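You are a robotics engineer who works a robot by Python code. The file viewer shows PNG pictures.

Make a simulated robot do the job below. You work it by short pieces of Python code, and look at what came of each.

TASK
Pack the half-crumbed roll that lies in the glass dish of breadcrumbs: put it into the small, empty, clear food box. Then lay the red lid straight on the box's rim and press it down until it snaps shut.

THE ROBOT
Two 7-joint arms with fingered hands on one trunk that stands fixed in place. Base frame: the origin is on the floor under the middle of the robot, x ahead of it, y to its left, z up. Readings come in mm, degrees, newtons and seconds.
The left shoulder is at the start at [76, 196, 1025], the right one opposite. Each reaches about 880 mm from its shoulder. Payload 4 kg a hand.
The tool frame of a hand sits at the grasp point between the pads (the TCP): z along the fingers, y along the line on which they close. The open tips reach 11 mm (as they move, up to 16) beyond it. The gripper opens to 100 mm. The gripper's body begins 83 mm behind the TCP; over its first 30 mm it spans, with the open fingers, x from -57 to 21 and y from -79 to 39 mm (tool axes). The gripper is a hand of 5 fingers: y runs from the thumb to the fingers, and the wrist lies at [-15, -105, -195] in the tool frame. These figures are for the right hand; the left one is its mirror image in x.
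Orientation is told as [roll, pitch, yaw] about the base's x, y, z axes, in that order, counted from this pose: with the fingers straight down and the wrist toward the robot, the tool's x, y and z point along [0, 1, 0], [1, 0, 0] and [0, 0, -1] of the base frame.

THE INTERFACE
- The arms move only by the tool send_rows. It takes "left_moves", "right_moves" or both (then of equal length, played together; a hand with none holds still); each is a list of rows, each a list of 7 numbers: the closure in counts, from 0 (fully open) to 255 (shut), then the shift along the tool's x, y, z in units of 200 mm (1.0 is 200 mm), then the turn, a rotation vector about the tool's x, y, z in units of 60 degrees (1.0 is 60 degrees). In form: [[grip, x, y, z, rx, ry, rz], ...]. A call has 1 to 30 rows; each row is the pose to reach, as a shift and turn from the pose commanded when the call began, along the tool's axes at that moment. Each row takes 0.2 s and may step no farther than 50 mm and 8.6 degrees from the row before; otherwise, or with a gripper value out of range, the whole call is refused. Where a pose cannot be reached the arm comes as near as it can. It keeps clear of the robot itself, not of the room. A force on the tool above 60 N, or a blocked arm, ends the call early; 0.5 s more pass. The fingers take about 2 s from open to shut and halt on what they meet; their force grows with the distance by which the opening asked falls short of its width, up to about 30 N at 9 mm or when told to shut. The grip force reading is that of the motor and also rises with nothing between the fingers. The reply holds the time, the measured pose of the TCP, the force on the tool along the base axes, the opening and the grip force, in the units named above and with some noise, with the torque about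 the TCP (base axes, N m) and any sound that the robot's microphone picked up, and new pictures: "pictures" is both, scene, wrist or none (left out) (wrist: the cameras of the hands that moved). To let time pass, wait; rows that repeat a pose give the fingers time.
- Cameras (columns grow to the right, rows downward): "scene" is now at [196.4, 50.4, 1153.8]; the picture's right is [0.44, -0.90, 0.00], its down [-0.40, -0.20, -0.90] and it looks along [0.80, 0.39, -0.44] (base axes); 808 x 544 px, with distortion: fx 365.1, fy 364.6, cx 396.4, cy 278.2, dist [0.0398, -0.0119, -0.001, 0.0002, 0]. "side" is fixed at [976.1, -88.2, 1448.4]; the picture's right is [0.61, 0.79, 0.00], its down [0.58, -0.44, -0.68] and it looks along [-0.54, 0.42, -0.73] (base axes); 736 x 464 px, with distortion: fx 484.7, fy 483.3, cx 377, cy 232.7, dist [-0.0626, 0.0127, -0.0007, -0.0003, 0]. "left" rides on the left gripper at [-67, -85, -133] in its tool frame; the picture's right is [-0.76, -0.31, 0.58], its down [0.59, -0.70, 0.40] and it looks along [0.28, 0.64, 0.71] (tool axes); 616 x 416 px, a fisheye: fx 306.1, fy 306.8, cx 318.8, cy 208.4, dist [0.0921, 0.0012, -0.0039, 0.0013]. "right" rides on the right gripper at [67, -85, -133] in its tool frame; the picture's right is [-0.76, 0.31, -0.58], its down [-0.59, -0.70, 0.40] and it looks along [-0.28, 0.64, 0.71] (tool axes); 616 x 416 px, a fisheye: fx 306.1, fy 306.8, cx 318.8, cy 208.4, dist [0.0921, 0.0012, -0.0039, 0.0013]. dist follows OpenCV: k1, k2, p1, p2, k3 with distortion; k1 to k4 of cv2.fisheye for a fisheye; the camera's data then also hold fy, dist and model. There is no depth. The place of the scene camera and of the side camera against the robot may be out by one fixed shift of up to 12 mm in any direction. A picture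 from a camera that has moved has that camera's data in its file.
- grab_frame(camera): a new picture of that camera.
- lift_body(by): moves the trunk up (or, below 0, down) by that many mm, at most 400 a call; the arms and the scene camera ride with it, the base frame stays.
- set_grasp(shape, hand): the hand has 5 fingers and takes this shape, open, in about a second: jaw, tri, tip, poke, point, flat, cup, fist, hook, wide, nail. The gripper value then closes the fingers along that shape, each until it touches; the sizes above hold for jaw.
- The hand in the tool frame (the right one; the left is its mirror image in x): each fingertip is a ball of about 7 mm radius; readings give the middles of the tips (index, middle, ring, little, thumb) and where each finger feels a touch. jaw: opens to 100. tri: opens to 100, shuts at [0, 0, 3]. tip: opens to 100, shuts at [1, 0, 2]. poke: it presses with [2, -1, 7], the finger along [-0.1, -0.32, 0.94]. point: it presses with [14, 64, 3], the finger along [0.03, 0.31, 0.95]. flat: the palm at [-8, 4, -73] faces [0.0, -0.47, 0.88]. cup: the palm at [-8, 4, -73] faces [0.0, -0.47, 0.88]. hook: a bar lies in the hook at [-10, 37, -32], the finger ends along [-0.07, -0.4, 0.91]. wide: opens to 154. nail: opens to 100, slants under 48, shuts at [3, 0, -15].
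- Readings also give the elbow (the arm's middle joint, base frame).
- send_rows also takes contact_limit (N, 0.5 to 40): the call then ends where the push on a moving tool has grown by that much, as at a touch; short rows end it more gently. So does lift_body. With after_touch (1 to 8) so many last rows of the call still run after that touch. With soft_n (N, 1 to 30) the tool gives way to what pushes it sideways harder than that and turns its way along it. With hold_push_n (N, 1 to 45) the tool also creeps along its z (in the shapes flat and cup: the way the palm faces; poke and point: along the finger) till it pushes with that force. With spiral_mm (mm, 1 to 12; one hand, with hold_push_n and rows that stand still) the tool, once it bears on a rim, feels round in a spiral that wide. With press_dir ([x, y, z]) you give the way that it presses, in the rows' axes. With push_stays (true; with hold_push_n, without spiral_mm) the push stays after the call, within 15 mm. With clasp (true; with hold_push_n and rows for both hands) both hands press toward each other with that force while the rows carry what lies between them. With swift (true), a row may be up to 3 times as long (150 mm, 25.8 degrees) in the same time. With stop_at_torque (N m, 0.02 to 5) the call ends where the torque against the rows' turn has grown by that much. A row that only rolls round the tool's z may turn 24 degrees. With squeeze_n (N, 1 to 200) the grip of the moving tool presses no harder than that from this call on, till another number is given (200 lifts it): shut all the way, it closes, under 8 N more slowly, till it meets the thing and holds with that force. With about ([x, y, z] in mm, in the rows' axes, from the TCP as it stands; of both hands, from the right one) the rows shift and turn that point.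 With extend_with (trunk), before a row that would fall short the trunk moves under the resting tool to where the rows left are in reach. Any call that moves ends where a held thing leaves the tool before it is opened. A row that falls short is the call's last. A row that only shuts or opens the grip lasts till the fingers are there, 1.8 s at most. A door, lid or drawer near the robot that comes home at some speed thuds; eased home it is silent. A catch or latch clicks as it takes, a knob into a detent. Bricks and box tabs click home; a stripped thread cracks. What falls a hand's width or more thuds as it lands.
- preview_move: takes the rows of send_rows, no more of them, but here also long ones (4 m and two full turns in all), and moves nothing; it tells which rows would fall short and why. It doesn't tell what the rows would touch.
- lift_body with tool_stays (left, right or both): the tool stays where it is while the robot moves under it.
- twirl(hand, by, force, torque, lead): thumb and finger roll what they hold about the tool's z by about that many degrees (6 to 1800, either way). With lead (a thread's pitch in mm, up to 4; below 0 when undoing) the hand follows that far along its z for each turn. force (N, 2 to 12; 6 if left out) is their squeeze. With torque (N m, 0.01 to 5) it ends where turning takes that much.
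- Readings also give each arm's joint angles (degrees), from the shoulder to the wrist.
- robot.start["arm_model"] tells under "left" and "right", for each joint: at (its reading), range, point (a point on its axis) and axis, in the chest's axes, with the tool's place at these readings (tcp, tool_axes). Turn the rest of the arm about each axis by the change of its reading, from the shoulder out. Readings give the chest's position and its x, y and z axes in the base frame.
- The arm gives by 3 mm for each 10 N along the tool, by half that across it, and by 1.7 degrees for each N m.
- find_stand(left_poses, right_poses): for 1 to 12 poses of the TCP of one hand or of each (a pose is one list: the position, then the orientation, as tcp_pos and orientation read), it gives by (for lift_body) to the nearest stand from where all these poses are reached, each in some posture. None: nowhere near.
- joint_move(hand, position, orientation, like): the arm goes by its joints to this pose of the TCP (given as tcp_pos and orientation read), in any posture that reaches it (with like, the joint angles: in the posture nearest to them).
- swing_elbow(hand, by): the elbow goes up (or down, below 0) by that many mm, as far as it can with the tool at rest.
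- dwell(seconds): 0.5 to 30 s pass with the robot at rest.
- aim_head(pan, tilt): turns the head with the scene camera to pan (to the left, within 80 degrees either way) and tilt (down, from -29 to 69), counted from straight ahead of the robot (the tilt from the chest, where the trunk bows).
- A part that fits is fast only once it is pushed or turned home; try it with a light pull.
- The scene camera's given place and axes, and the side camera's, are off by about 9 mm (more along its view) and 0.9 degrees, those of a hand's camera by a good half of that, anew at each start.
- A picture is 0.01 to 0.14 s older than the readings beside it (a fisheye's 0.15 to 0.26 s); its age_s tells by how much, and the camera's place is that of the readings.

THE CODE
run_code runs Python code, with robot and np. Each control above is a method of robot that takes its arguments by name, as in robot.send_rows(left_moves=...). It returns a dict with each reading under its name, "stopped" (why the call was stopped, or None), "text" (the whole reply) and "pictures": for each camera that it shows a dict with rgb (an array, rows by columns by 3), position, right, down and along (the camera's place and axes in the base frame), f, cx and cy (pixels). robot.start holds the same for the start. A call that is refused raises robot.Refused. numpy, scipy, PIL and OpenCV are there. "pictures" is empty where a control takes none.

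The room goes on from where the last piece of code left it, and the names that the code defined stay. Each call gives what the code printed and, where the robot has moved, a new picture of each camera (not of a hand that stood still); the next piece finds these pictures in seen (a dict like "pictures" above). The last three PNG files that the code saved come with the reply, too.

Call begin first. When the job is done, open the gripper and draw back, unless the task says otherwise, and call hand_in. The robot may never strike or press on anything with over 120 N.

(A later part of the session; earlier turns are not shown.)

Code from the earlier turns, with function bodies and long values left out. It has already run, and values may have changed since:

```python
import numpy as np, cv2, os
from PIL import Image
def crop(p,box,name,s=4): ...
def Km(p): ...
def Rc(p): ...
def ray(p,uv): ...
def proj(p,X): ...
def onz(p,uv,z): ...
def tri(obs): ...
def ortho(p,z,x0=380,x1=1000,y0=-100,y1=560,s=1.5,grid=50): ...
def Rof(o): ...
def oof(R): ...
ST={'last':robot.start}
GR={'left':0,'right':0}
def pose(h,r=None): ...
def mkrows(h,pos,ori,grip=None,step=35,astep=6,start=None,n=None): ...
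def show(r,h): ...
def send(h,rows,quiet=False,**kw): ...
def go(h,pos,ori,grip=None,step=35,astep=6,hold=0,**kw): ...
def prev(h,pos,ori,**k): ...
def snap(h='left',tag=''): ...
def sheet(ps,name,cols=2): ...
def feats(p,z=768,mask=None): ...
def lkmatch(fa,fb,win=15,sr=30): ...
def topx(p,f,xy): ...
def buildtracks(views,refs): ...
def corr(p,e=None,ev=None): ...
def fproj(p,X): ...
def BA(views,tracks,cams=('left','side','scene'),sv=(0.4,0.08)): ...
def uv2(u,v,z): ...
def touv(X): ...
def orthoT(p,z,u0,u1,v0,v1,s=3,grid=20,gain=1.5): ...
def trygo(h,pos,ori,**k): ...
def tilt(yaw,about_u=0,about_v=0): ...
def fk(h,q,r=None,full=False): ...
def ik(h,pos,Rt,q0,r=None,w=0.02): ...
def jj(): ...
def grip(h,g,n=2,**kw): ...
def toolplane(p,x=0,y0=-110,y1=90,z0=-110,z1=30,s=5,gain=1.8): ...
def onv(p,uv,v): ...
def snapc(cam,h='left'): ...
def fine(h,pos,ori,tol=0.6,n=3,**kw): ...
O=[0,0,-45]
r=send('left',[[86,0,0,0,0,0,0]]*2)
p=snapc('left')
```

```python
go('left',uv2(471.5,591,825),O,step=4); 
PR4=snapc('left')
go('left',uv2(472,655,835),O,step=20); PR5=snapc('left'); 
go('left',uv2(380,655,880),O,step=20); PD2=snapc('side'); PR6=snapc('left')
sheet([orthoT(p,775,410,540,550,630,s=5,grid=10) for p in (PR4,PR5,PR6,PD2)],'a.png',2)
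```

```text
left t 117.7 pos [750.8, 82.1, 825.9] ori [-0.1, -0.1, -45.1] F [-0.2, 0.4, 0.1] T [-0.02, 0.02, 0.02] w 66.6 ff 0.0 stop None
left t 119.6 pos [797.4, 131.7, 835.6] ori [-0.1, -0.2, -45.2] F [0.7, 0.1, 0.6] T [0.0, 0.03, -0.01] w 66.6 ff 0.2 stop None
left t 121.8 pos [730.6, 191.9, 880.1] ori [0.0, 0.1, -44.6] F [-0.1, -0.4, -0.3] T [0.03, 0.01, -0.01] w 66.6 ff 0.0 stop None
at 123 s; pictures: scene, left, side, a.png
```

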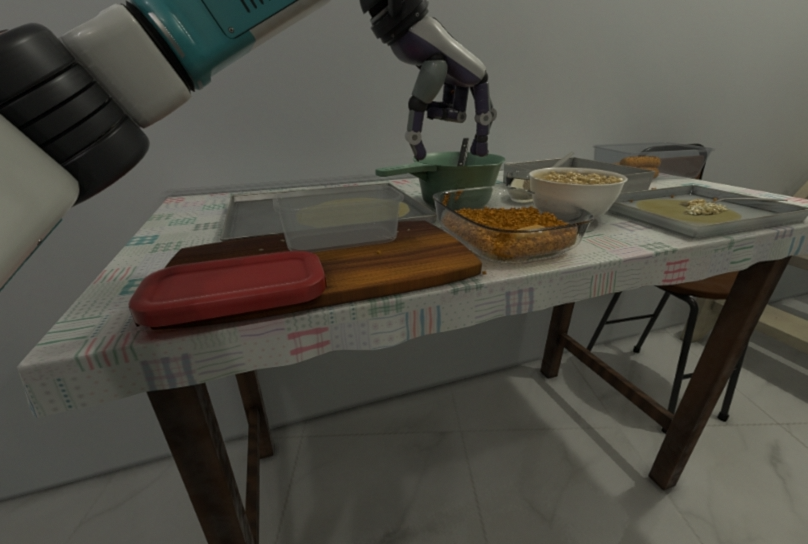

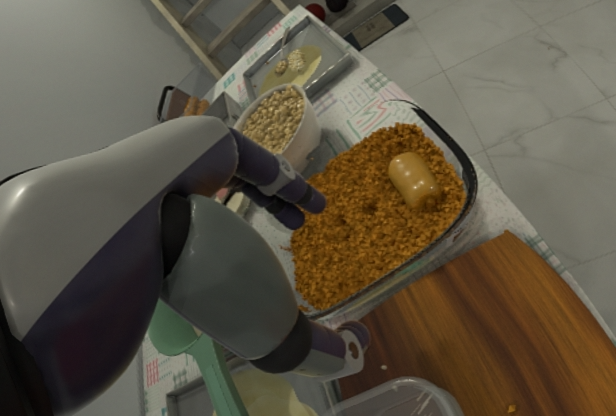

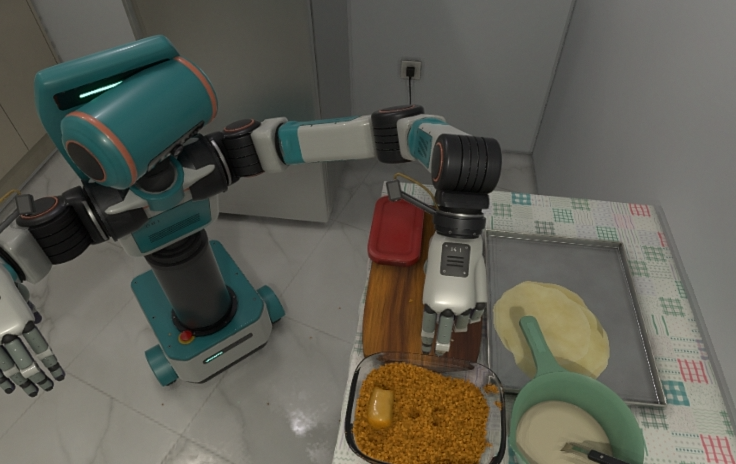

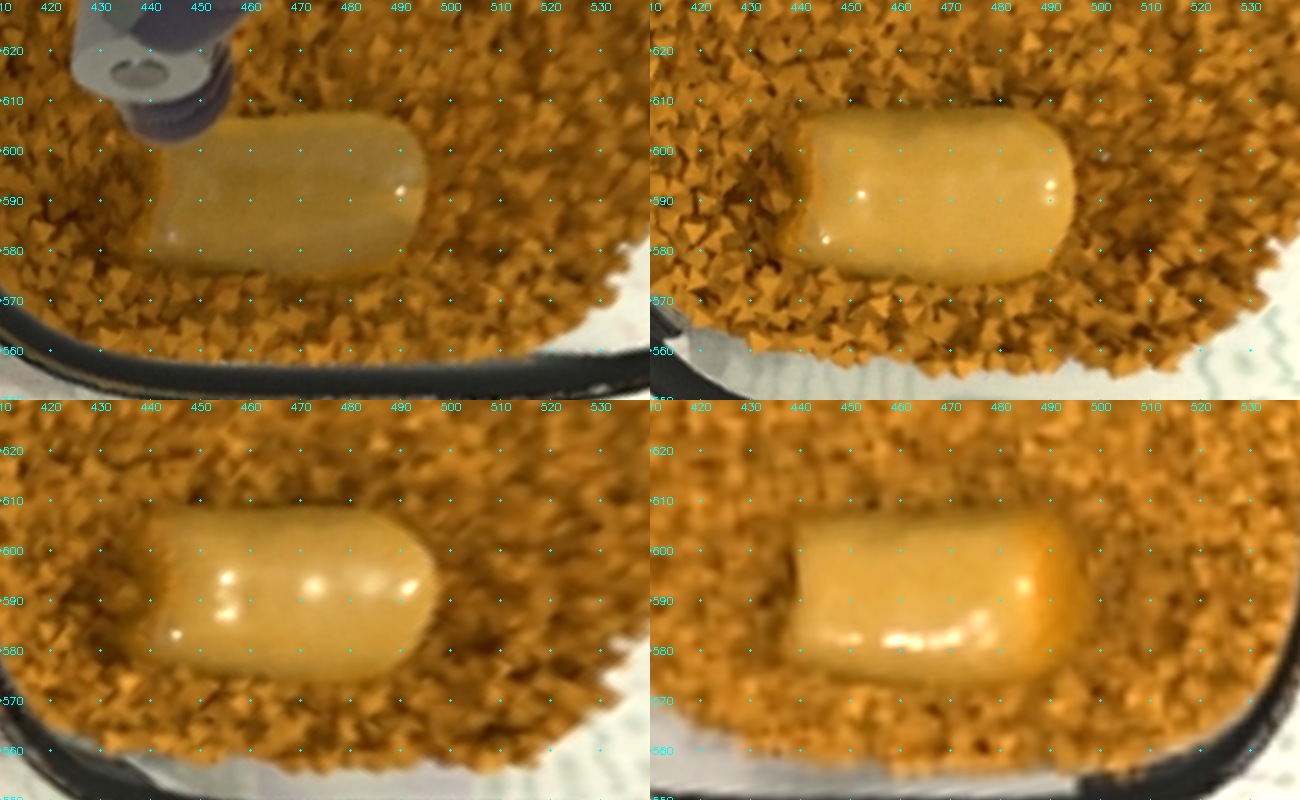

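```python
go('left',uv2(469,591.5,850),O,step=25); fine('left',uv2(469,591.5,812),O)
r=go('left',uv2(469,591.5,774.5),O,step=3,contact_limit=3); fine('left',uv2(469,591.5,774.5),O,contact_limit=3,tol=1.0) if not r['stopped'] else None
ims=[]
for g in (96,106,116,126):
    r=send('left',[[g,0,0,0,0,0,0]]*2); print(r['left_fingertips'],[l for l in r['text'].split('\n') if 'touch' in l or 'mean' in l])
    ims.append(robot.grab_frame(camera='left')['pictures']['left']['rgb'][160:400,230:430])
sheet([cv2.resize(i,None,fx=3,fy=3,interpolation=cv2.INTER_CUBIC) for i in ims],'a.png',2)
```

```text
left t 124.2 pos [751.1, 88.6, 850.9] ori [0.3, 0.1, -45.1] F [-0.1, 0.2, 0.3] T [0.02, -0.02, 0.04] w 66.6 ff 0.0 stop None
  at uvz [469.9 592.4 813.2] [0.1, -0.3, -45.0] F [0.2, -0.6, 0.3] w 66.6 None
left t 129.2 pos [747.2, 86.0, 774.5] ori [0.2, 0.5, -45.0] F [0.3, -0.4, 0.4] T [-0.01, 0.0, 0.03] w 66.6 ff 0.1 stop None
  at uvz [468.2 591.1 775.2] [-0.1, -0.4, -45.1] F [0.0, 0.1, 0.0] w 66.6 None
left t 133.4 pos [749.0, 86.7, 775.2] ori [-0.1, -0.4, -45.1] F [-0.2, -0.1, -0.1] T [-0.02, 0.02, 0.0] w 62.5 ff 0.1 stop None
[[-8.8, 37.7, 3.6], [9.1, 38.3, 3.8], [24.5, -15.2, -40.8], [32.8, -16.1, -48.0], [-0.3, -39.4, 3.0]] ['left_mean force: [0.11, 0.34, 0.02]', 'right_mean force: [-0.31, -0.01, -0.01]']
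left t 135.3 pos [748.9, 86.8, 775.3] ori [-0.1, -0.4, -45.1] F [-0.9, -0.1, 0.4] T [0.03, -0.02, 0.0] w 57.8 ff 0.0 stop None
[[-9.5, 33.6, 3.7], [8.8, 34.4, 4.1], [23.4, -17.5, -45.0], [32.7, -17.3, -53.6], [0.0, -32.9, 3.1]] ['left_mean force: [0.11, 0.06, -0.02]', 'right_mean force: [-0.03, -0.33, -0.05]']
left t 136.7 pos [749.0, 86.7, 775.1] ori [-0.2, -0.4, -45.1] F [0.6, 0.7, -0.7] T [-0.02, -0.02, -0.04] w 55.2 ff 0.1 stop None
[[-9.1, 34.2, 3.0], [9.2, 34.8, 3.9], [24.0, -15.8, -40.4], [33.9, -16.1, -48.8], [0.0, -35.1, 3.0]] ['left_mean force: [0.0, 0.35, 0.3]', 'right_mean force: [0.38, 0.44, -0.18]']
left t 138.5 pos [748.9, 86.8, 775.4] ori [-0.2, -0.4, -45.1] F [0.1, 1.1, 0.0] T [-0.01, 0.01, 0.01] w 48.9 ff 3.4 stop None
[[-8.9, 29.6, 3.8], [8.6, 30.6, 3.6], [22.8, -17.7, -45.4], [32.1, -17.5, -53.2], [0.1, -29.5, 1.5]] ['left_mean force: [0.08, -0.29, 0.35]', 'right_mean force: [0.05, 0.23, 0.03]']
at 139 s; pictures: scene, left, side, a.png
```

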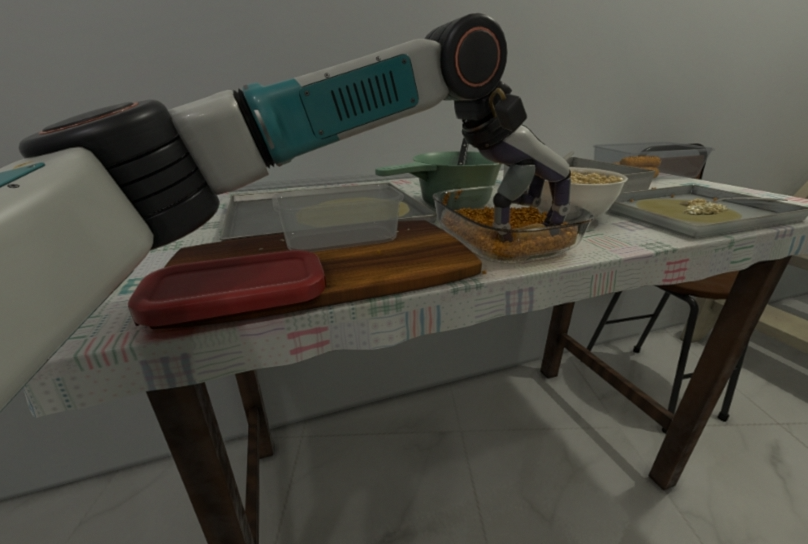

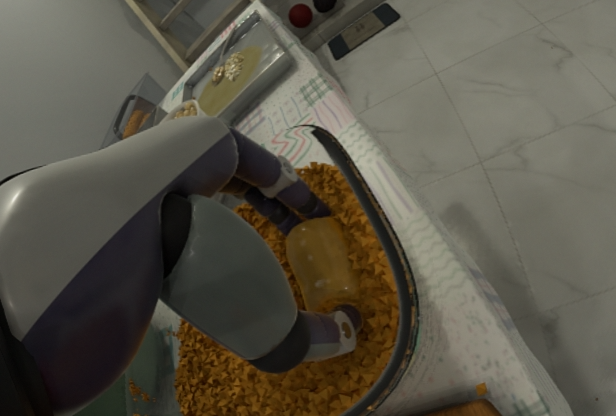

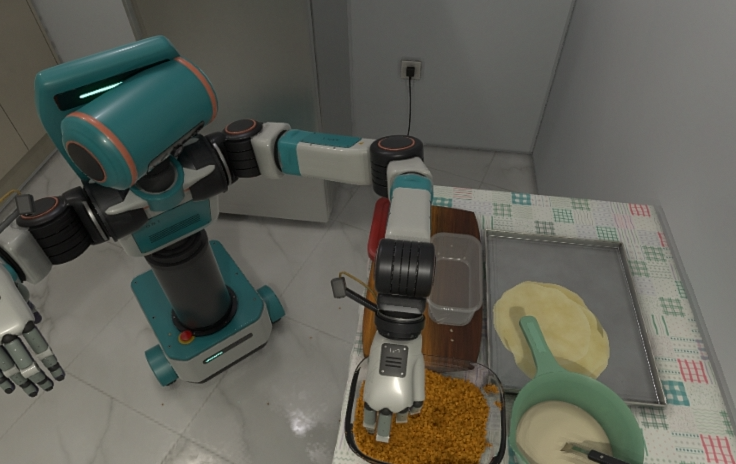

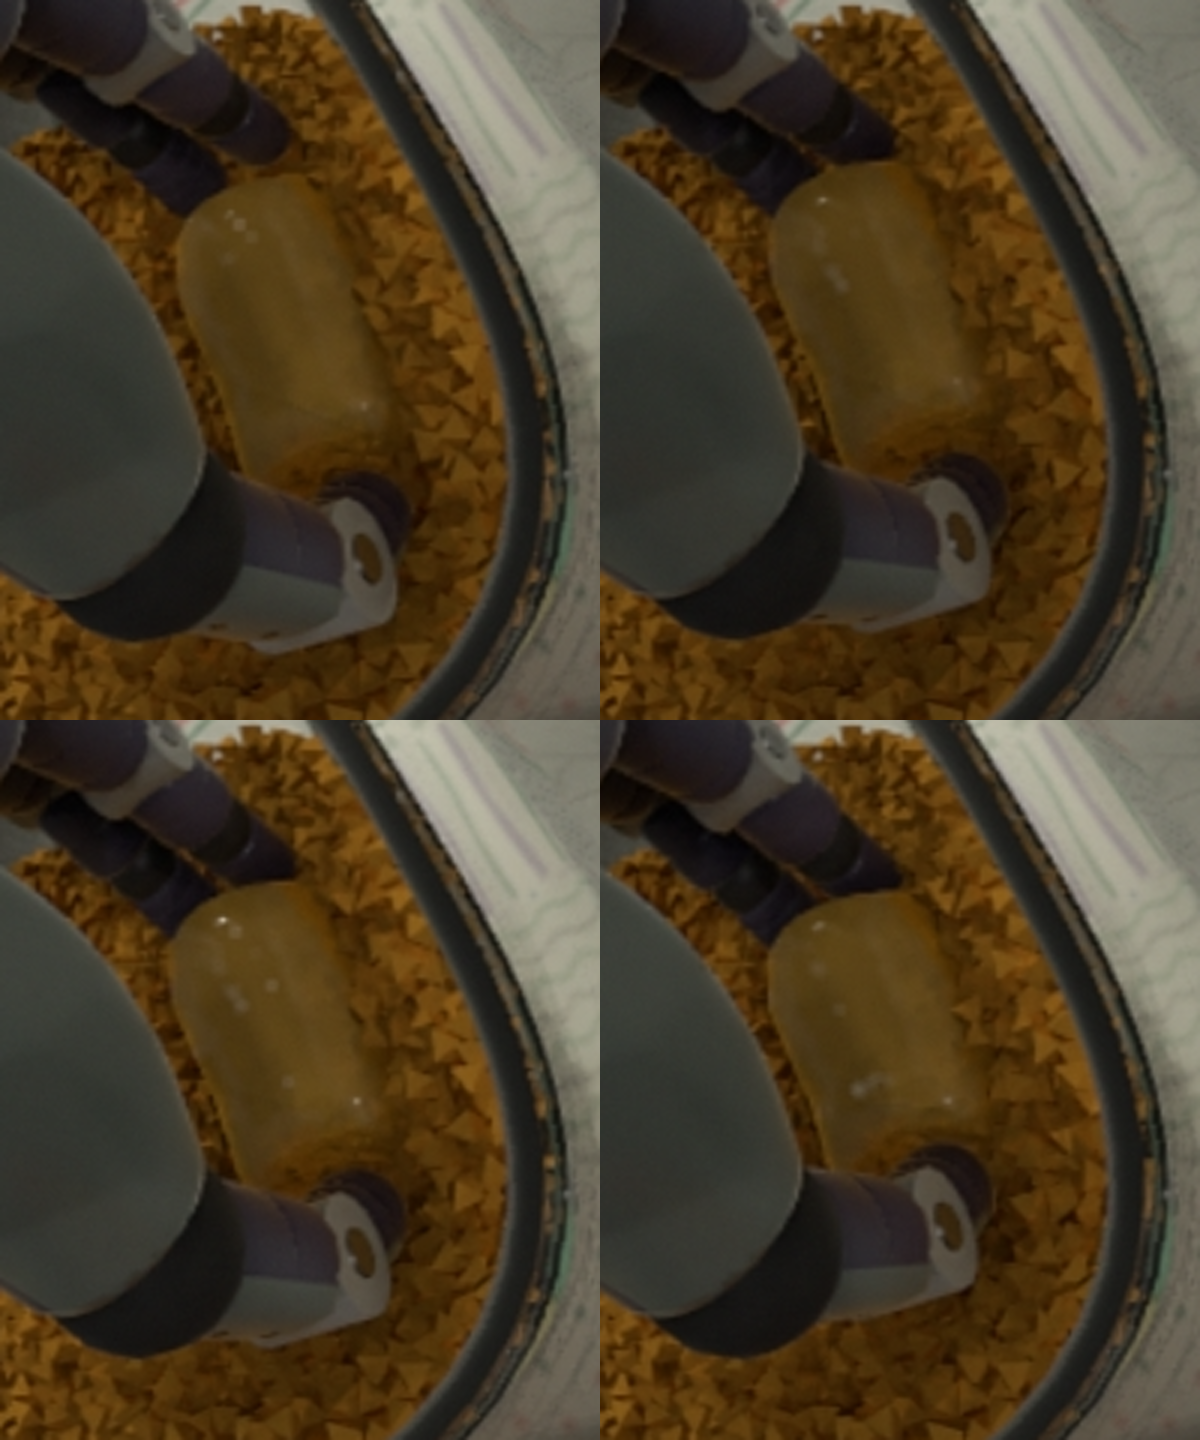

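```python
r=robot.dwell(seconds=0.5); ST['last']=r; print(r['text'])
r=go('left',uv2(469,594,812),O,step=2.5,hold=2); print(r['left_fingertips'],[l for l in r['text'].split('\n') if 'touch' in l or 'mean' in l])
p=snapc('left'); Image.fromarray(cv2.resize(p['rgb'],None,fx=2,fy=2,interpolation=cv2.INTER_CUBIC)).save('a.png')
crop(snapc('scene'),(440,150,620,270),'b.png',7)
```

```text
clock: 144.0
left_tcp_pos: [749.0, 86.7, 775.4]
left_orientation: [-0.1, -0.4, -45.1]
left_force: [-0.1, 0.0, 0.5]
left_mean force: [0.01, -0.27, 0.46]
left_ft_torque: [-0.01, 0.0, -0.01]
left_gripper_width: 46.6
left_finger_force: 0.1
left_shape: tri
left_fingertips: [[-9.1, 28.7, 4.0], [8.9, 31.7, 4.6], [22.4, -17.2, -43.4], [33.1, -15.3, -50.8], [-0.6, -32.2, 3.4]]
left_joint angles: [126.5, 33.8, -82.4, 76.2, 96.7, -67.9, -1.2]
left_elbow: [442.5, 363.4, 883.3]
right_tcp_pos: [447.3, -251.8, 883.1]
right_orientation: [0.0, -0.1, 0.0]
right_force: [0.0, 0.1, 0.5]
right_mean force: [-0.07, 0.12, 0.34]
right_ft_torque: [0.01, 0.0, -0.01]
right_gripper_width: 100.1
right_finger_force: 0.1
right_shape: jaw
right_fingertips: [[5.7, 54.6, 0.0], [-10.9, 57.4, 3.8], [-27.6, 56.9, -0.4], [-43.4, 52.7, -20.5], [0.3, -58.3, 3.2]]
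right_joint angles: [125.7, 66.9, -40.8, 131.5, -81.7, 114.7, -118.1]
right_elbow: [293.8, -502.2, 869.0]
trunk travel left (down, up): [-29.0, 718.0]
chest position: [131.4, -0.0, 830.8]
chest axes: [[0.9011, 0.0, -0.4336], [0.0001, 1.0, 0.0001], [0.4336, -0.0001, 0.9011]]
head pan, tilt: [26.1, 26.3]
left t 146.7 pos [751.1, 89.4, 796.8] ori [0.1, 0.0, -45.0] F [0.8, -0.7, -0.1] T [-0.02, 0.01, 0.0] w 50.6 ff 0.1 stop stopped in row 10 (left hand): the held thing left the tool; the commanded pose is now the measured one
[[-9.4, 31.7, 3.3], [9.4, 31.8, 4.1], [24.0, -16.6, -40.3], [33.3, -16.1, -48.7], [-0.6, -32.2, 3.4]] []
at 148 s; pictures: scene, left, side, a.png, b.png
```

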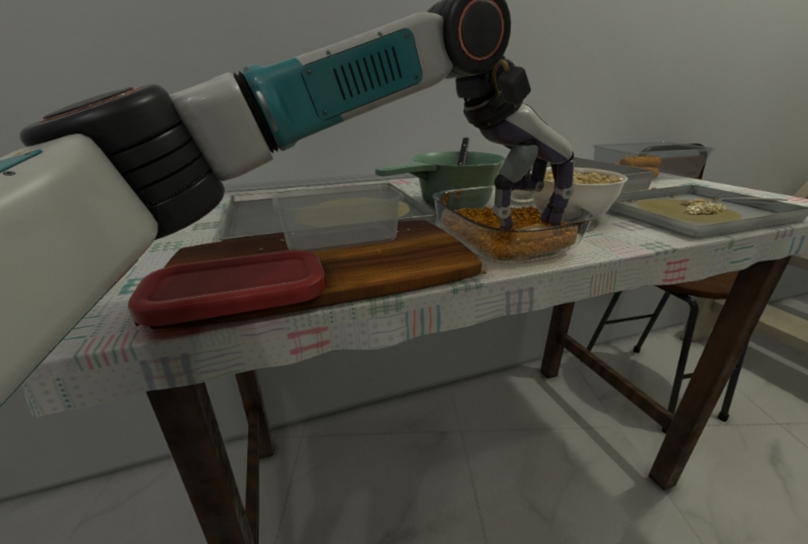

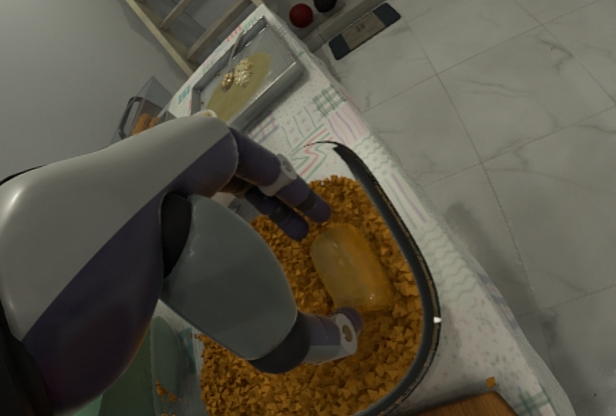

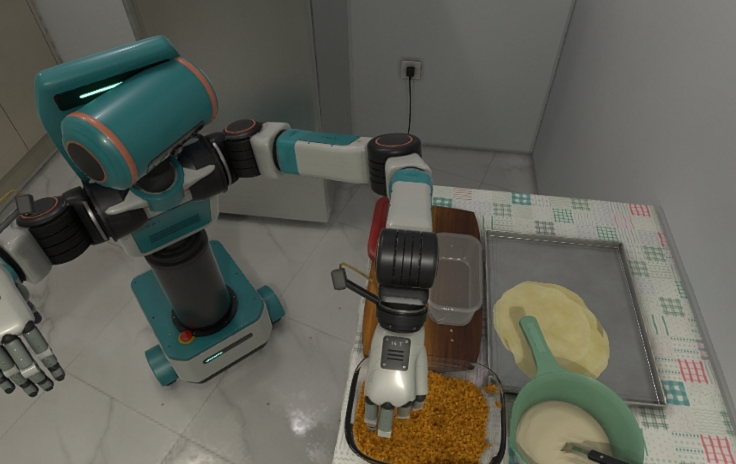

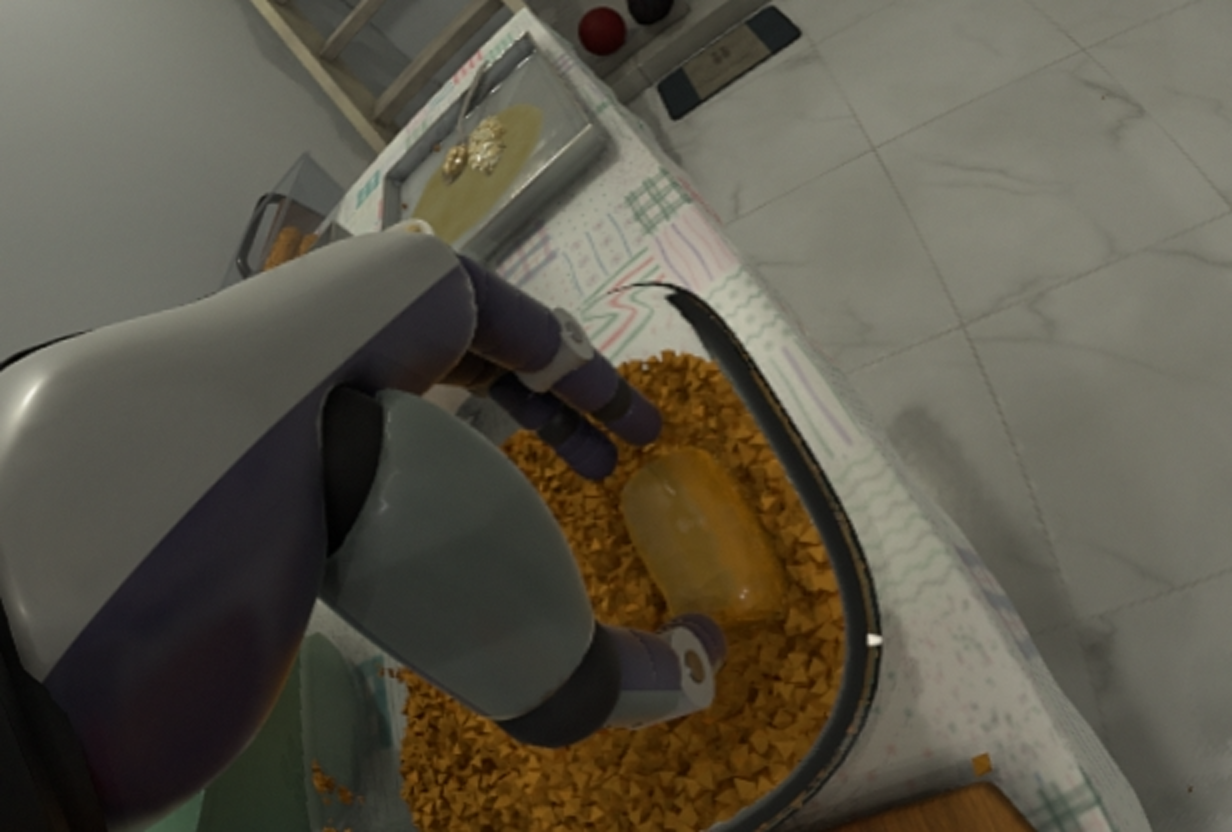

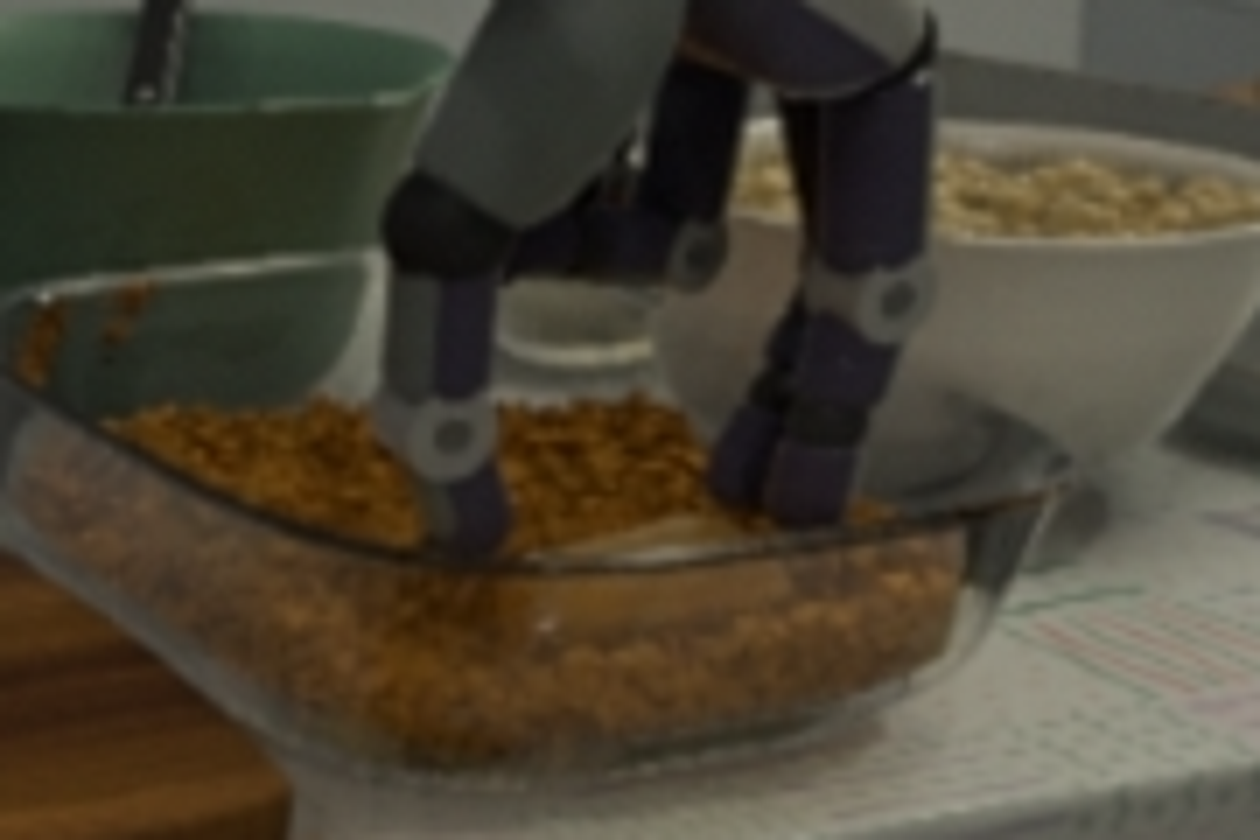

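```python
go('left',uv2(469,594,830),O,step=6)
go('left',uv2(472,655,840),O,step=20); PR5=snapc('left')
trygo('left',uv2(410,640,860),[0,0,45],grip=0); jj(); PR6=snapc('left'); 
trygo('left',uv2(340,660,880),[0,0,45]); PR7=snapc('left'); PD2=snapc('side')
sheet([orthoT(p,777,410,540,550,630,s=5,grid=10) for p in (PR5,PR6,PR7,PD2)],'a.png',2)
for p in (PR5,PR6,PR7,PD2): print(touv(p['position']))
crop(snapc('scene'),(440,170,620,270),'b.png',7)
```

```text
left t 149.5 pos [750.8, 86.5, 828.6] ori [0.1, 0.0, -45.0] F [0.0, 0.7, 0.3] T [0.03, -0.01, 0.01] w 50.6 ff 0.1 stop None
left t 151.2 pos [796.7, 129.9, 840.9] ori [-0.1, 0.1, -45.2] F [-0.2, 0.1, 0.1] T [-0.02, -0.02, -0.01] w 50.6 ff 0.1 stop None
left t 156.8 pos [742.6, 162.2, 859.4] ori [0.0, 0.3, 45.1] F [0.5, 0.0, 0.5] T [-0.03, -0.03, 0.0] w 99.9 ff 0.0 stop None
   q [144.1, 24.6, -97.6, 72.5, 75.9, -101.8, 85.8] elbow [432.2, 306.7, 974.6] chest [129.0, -0.2, 833.2]
left t 160.0 pos [706.7, 226.4, 880.7] ori [-0.2, 0.2, 45.0] F [-0.1, -0.3, 0.4] T [0.02, -0.02, -0.02] w 99.9 ff 0.0 stop None
[392.2 592.9 964.1]
[472.4 561.4 982.8]
[ 402.3  581.7 1005.2]
[ 749.1  617.7 1450.7]
at 166 s; pictures: scene, left, side, a.png, b.png
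```

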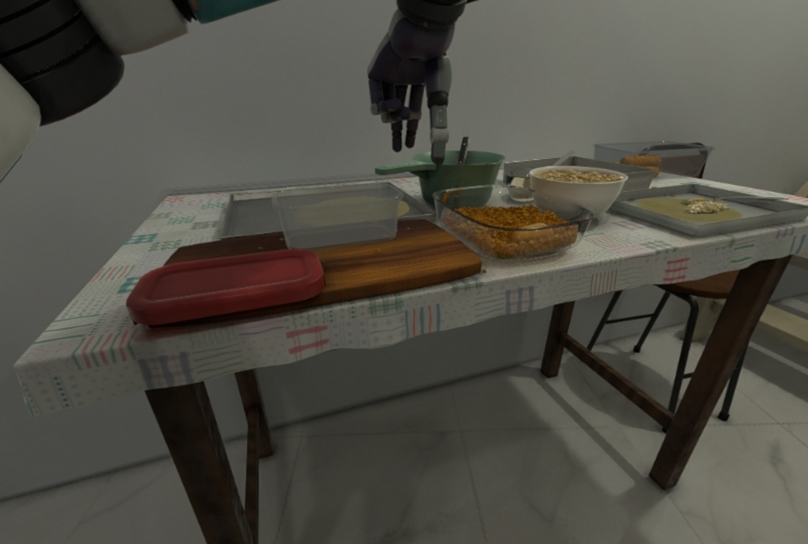

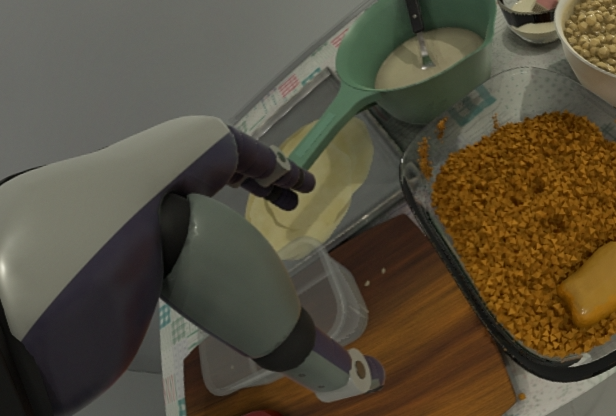

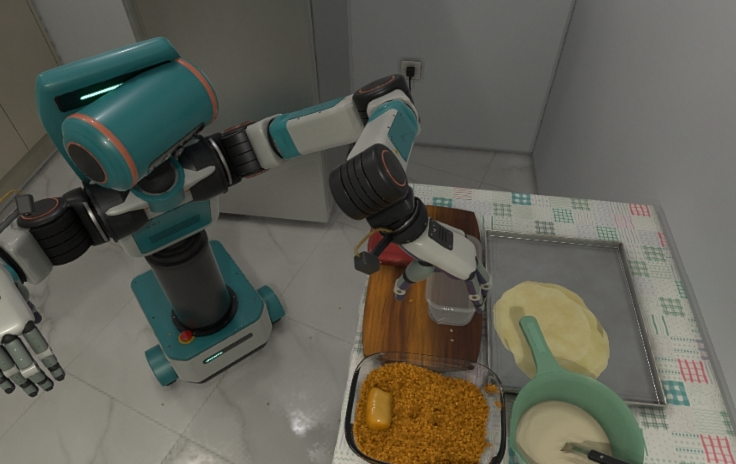

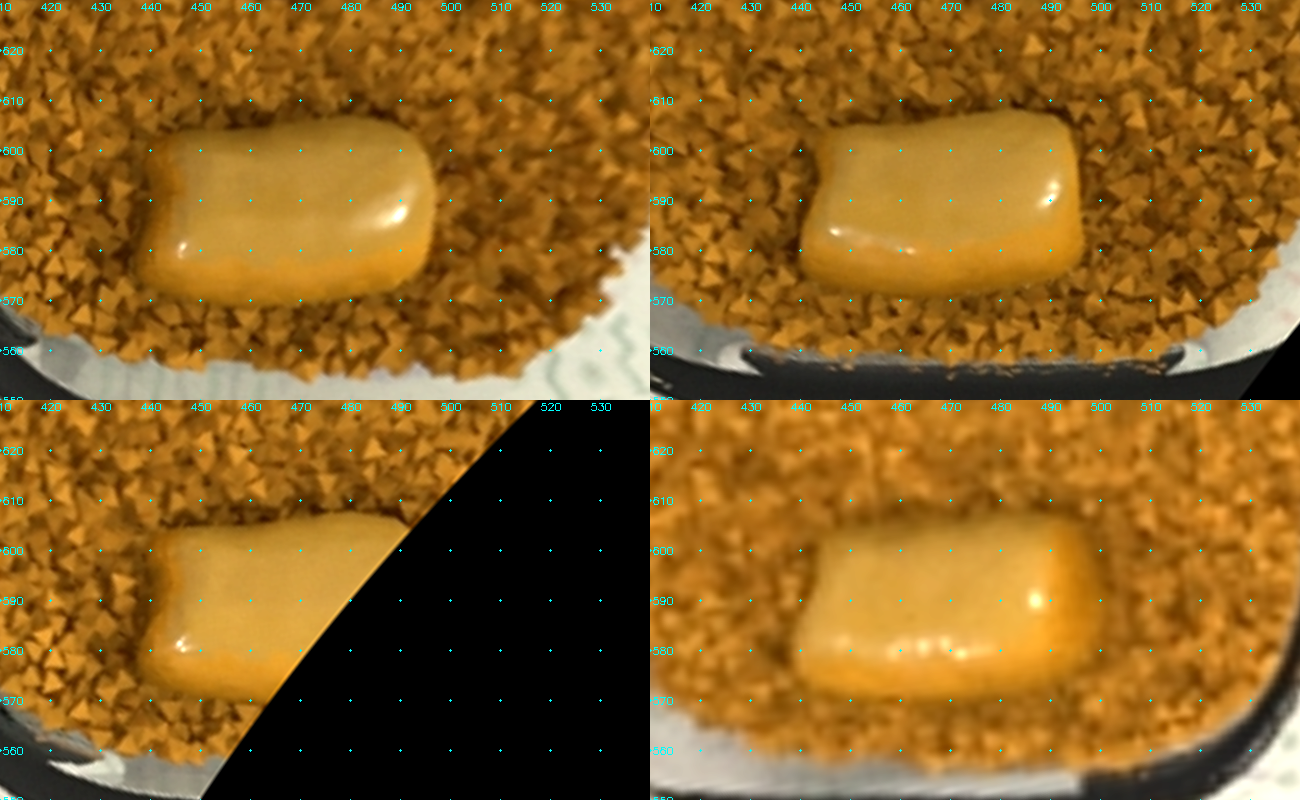

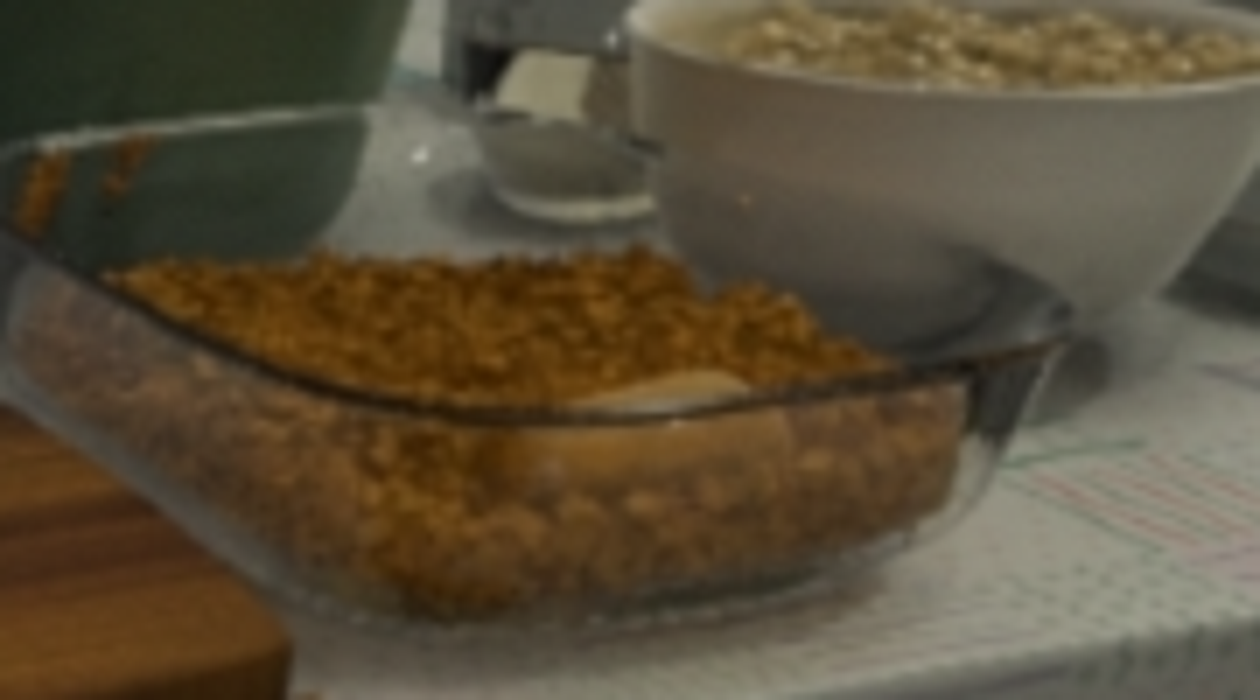

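```python
S3=snapc('scene'); print('top',touv(onv(S3,(539.5,222.6),595)))
r=robot.set_grasp(shape='jaw',hand='left'); ST['last']=r; GR['left']=0; print(r['left_fingertips'])
O=[0,0,45]
go('left',uv2(469,622,850),O,step=25); fine('left',uv2(469,622,812),O); jj()
p=snapc('left'); Image.fromarray(cv2.resize(p['rgb'],None,fx=2,fy=2,interpolation=cv2.INTER_CUBIC)).save('a.png')
def tipsuv(h='left'):
    P,R=pose(h); return touv(P+np.array(ST['last'][h+'_fingertips'])@R.T)
print(tipsuv())
r=go('left',uv2(469,622,787),O,step=2.5,contact_limit=2.5); print(tipsuv())
p=snapc('left'); Image.fromarray(cv2.resize(p['rgb'],None,fx=2,fy=2,interpolation=cv2.INTER_CUBIC)).save('b.png')
crop(snapc('side'),(320,350,460,464),'c.png',7)
```

```text
top [487.4 595.  786.1]
[[-5.7, 55.7, 0.0], [10.8, 57.6, 4.8], [29.3, 50.8, 3.1], [43.4, 44.0, -16.0], [-0.2, -58.9, 3.3]]
left t 174.2 pos [771.5, 107.5, 850.2] ori [0.5, -0.3, 44.6] F [0.8, 0.0, -0.1] T [0.03, -0.01, 0.04] w 99.9 ff 0.1 stop None
  at uvz [467.3 621.3 813. ] [0.2, 0.0, 45.1] F [0.1, -0.6, -0.2] w 99.9 None
   q [140.4, 16.0, -99.6, 65.6, 75.1, -98.5, 88.7] elbow [460.1, 262.4, 955.2] chest [130.9, -0.8, 828.1]
[[472.9 677.3 812.9]
 [456.4 679.2 808.1]
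 [440.5 680.1 813.6]
 [424.5 675.6 834.9]
 [467.2 562.9 809.4]]
left t 182.5 pos [772.2, 108.3, 787.6] ori [-0.3, 0.2, 45.1] F [-0.2, 0.6, -0.2] T [0.0, 0.02, 0.0] w 99.9 ff 0.0 stop None
[[475.1 678.3 787.4]
 [458.6 680.2 782.5]
 [442.6 681.1 787.9]
 [426.4 676.7 809.1]
 [469.6 564.5 784.7]]
at 186 s; pictures: scene, left, side, a.png, b.png, c.png
```

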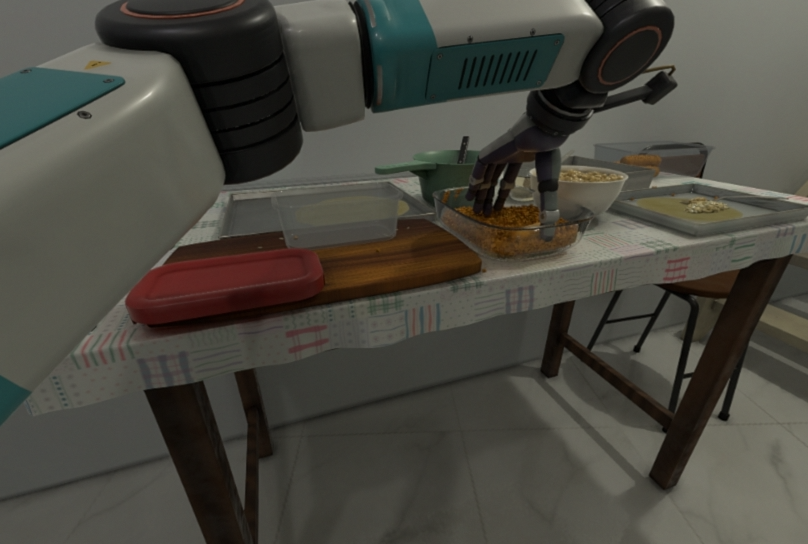

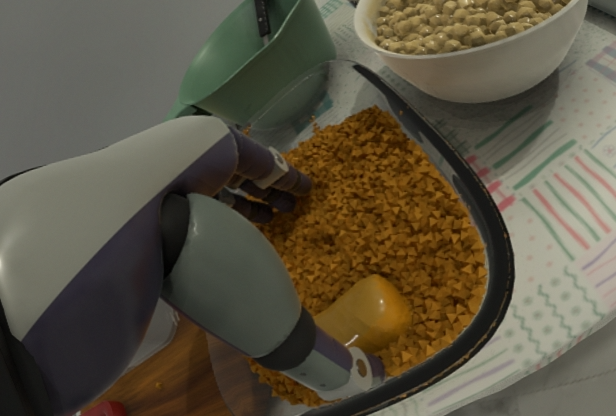

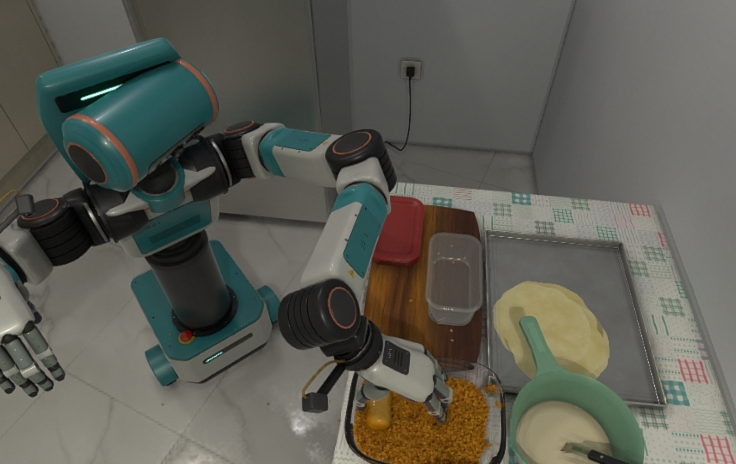

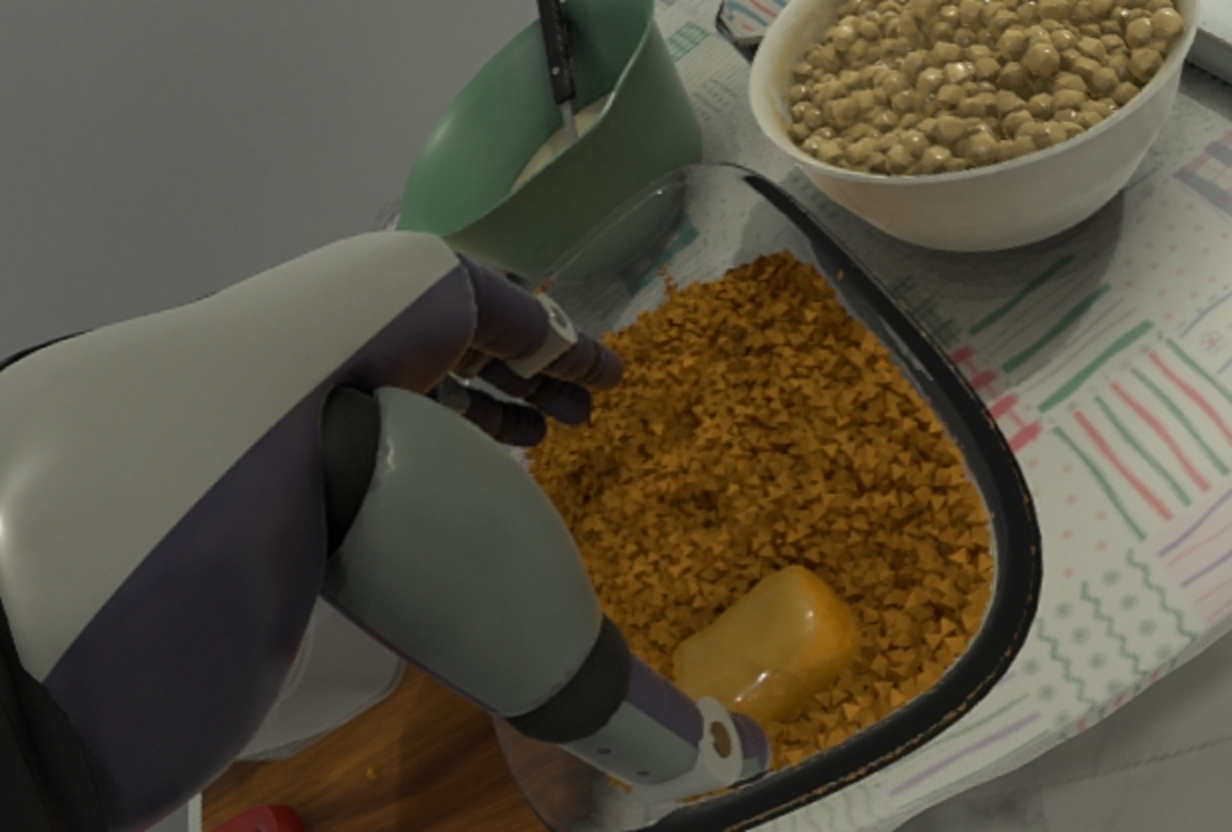

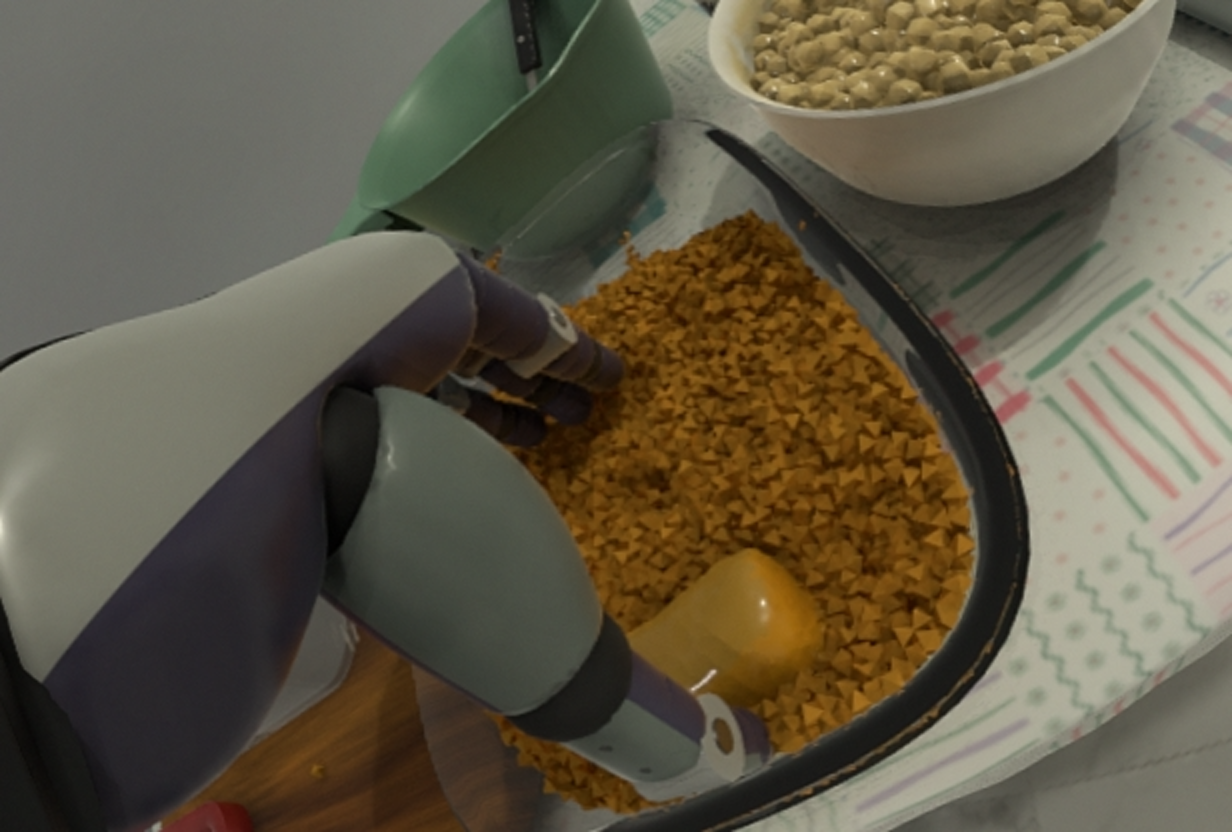

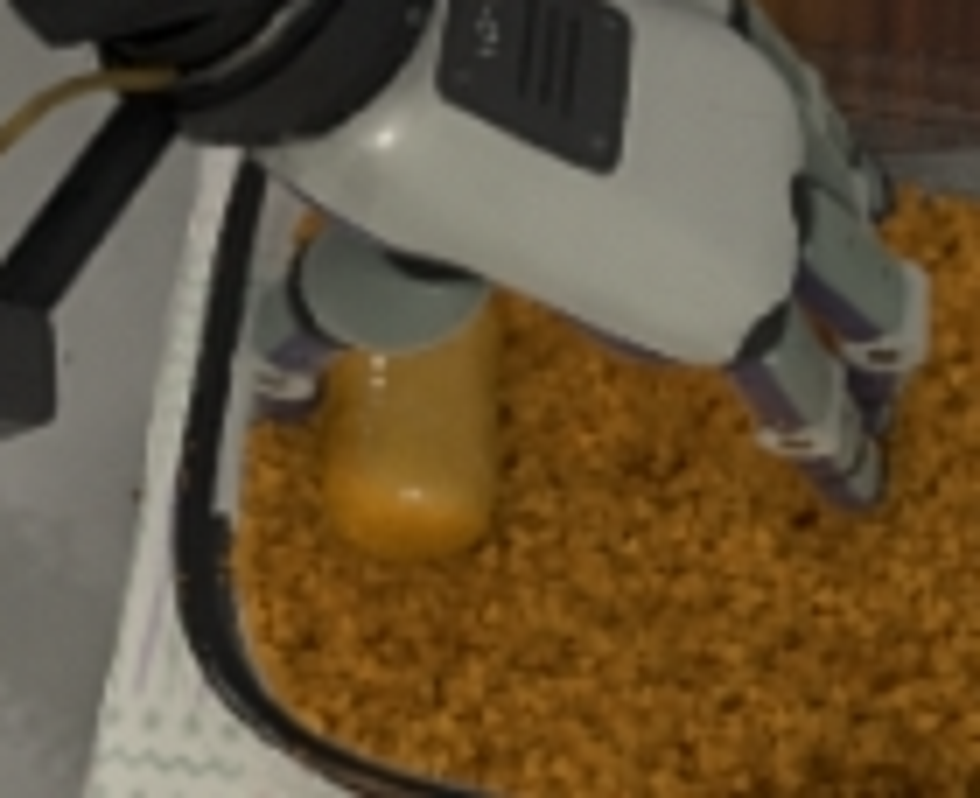

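```python
r=go('left',uv2(469,626,778),O,step=1.5,contact_limit=3); print(tipsuv()[4])
if not r['stopped']:
    r=go('left',uv2(469,636,772),O,step=1.5,contact_limit=4); print(tipsuv()[4]); a=snapc('left')
if not r['stopped']:
    r=go('left',uv2(469,655,771),O,step=1.5,contact_limit=4); print(tipsuv()[4])
b=snapc('left')
sheet([cv2.resize(x['rgb'][160:416,220:500],None,fx=2.5,fy=2.5,interpolation=cv2.INTER_CUBIC) for x in (a,b)],'a.png')
crop(snapc('side'),(320,350,460,464),'c.png',7)
```

```text
left t 192.2 pos [774.0, 108.6, 778.0] ori [0.2, 0.1, 45.1] F [0.6, -1.2, 0.3] T [0.0, -0.01, -0.01] w 99.9 ff 0.1 stop None
[470.6 566.  775. ]
left t 194.9 pos [780.6, 119.5, 769.8] ori [0.2, 0.1, 44.6] F [0.1, -0.2, 0.0] T [0.01, -0.02, -0.02] w 98.2 ff 0.0 stop None
[467.6 578.6 766.7]
left t 199.6 pos [795.6, 130.2, 771.8] ori [-0.2, 0.0, 45.0] F [0.3, -0.1, -0.2] T [-0.01, 0.01, -0.01] w 98.7 ff 0.1 stop None
[470.3 596.  768.6]
at 201 s; pictures: scene, left, side, a.png, c.png
```

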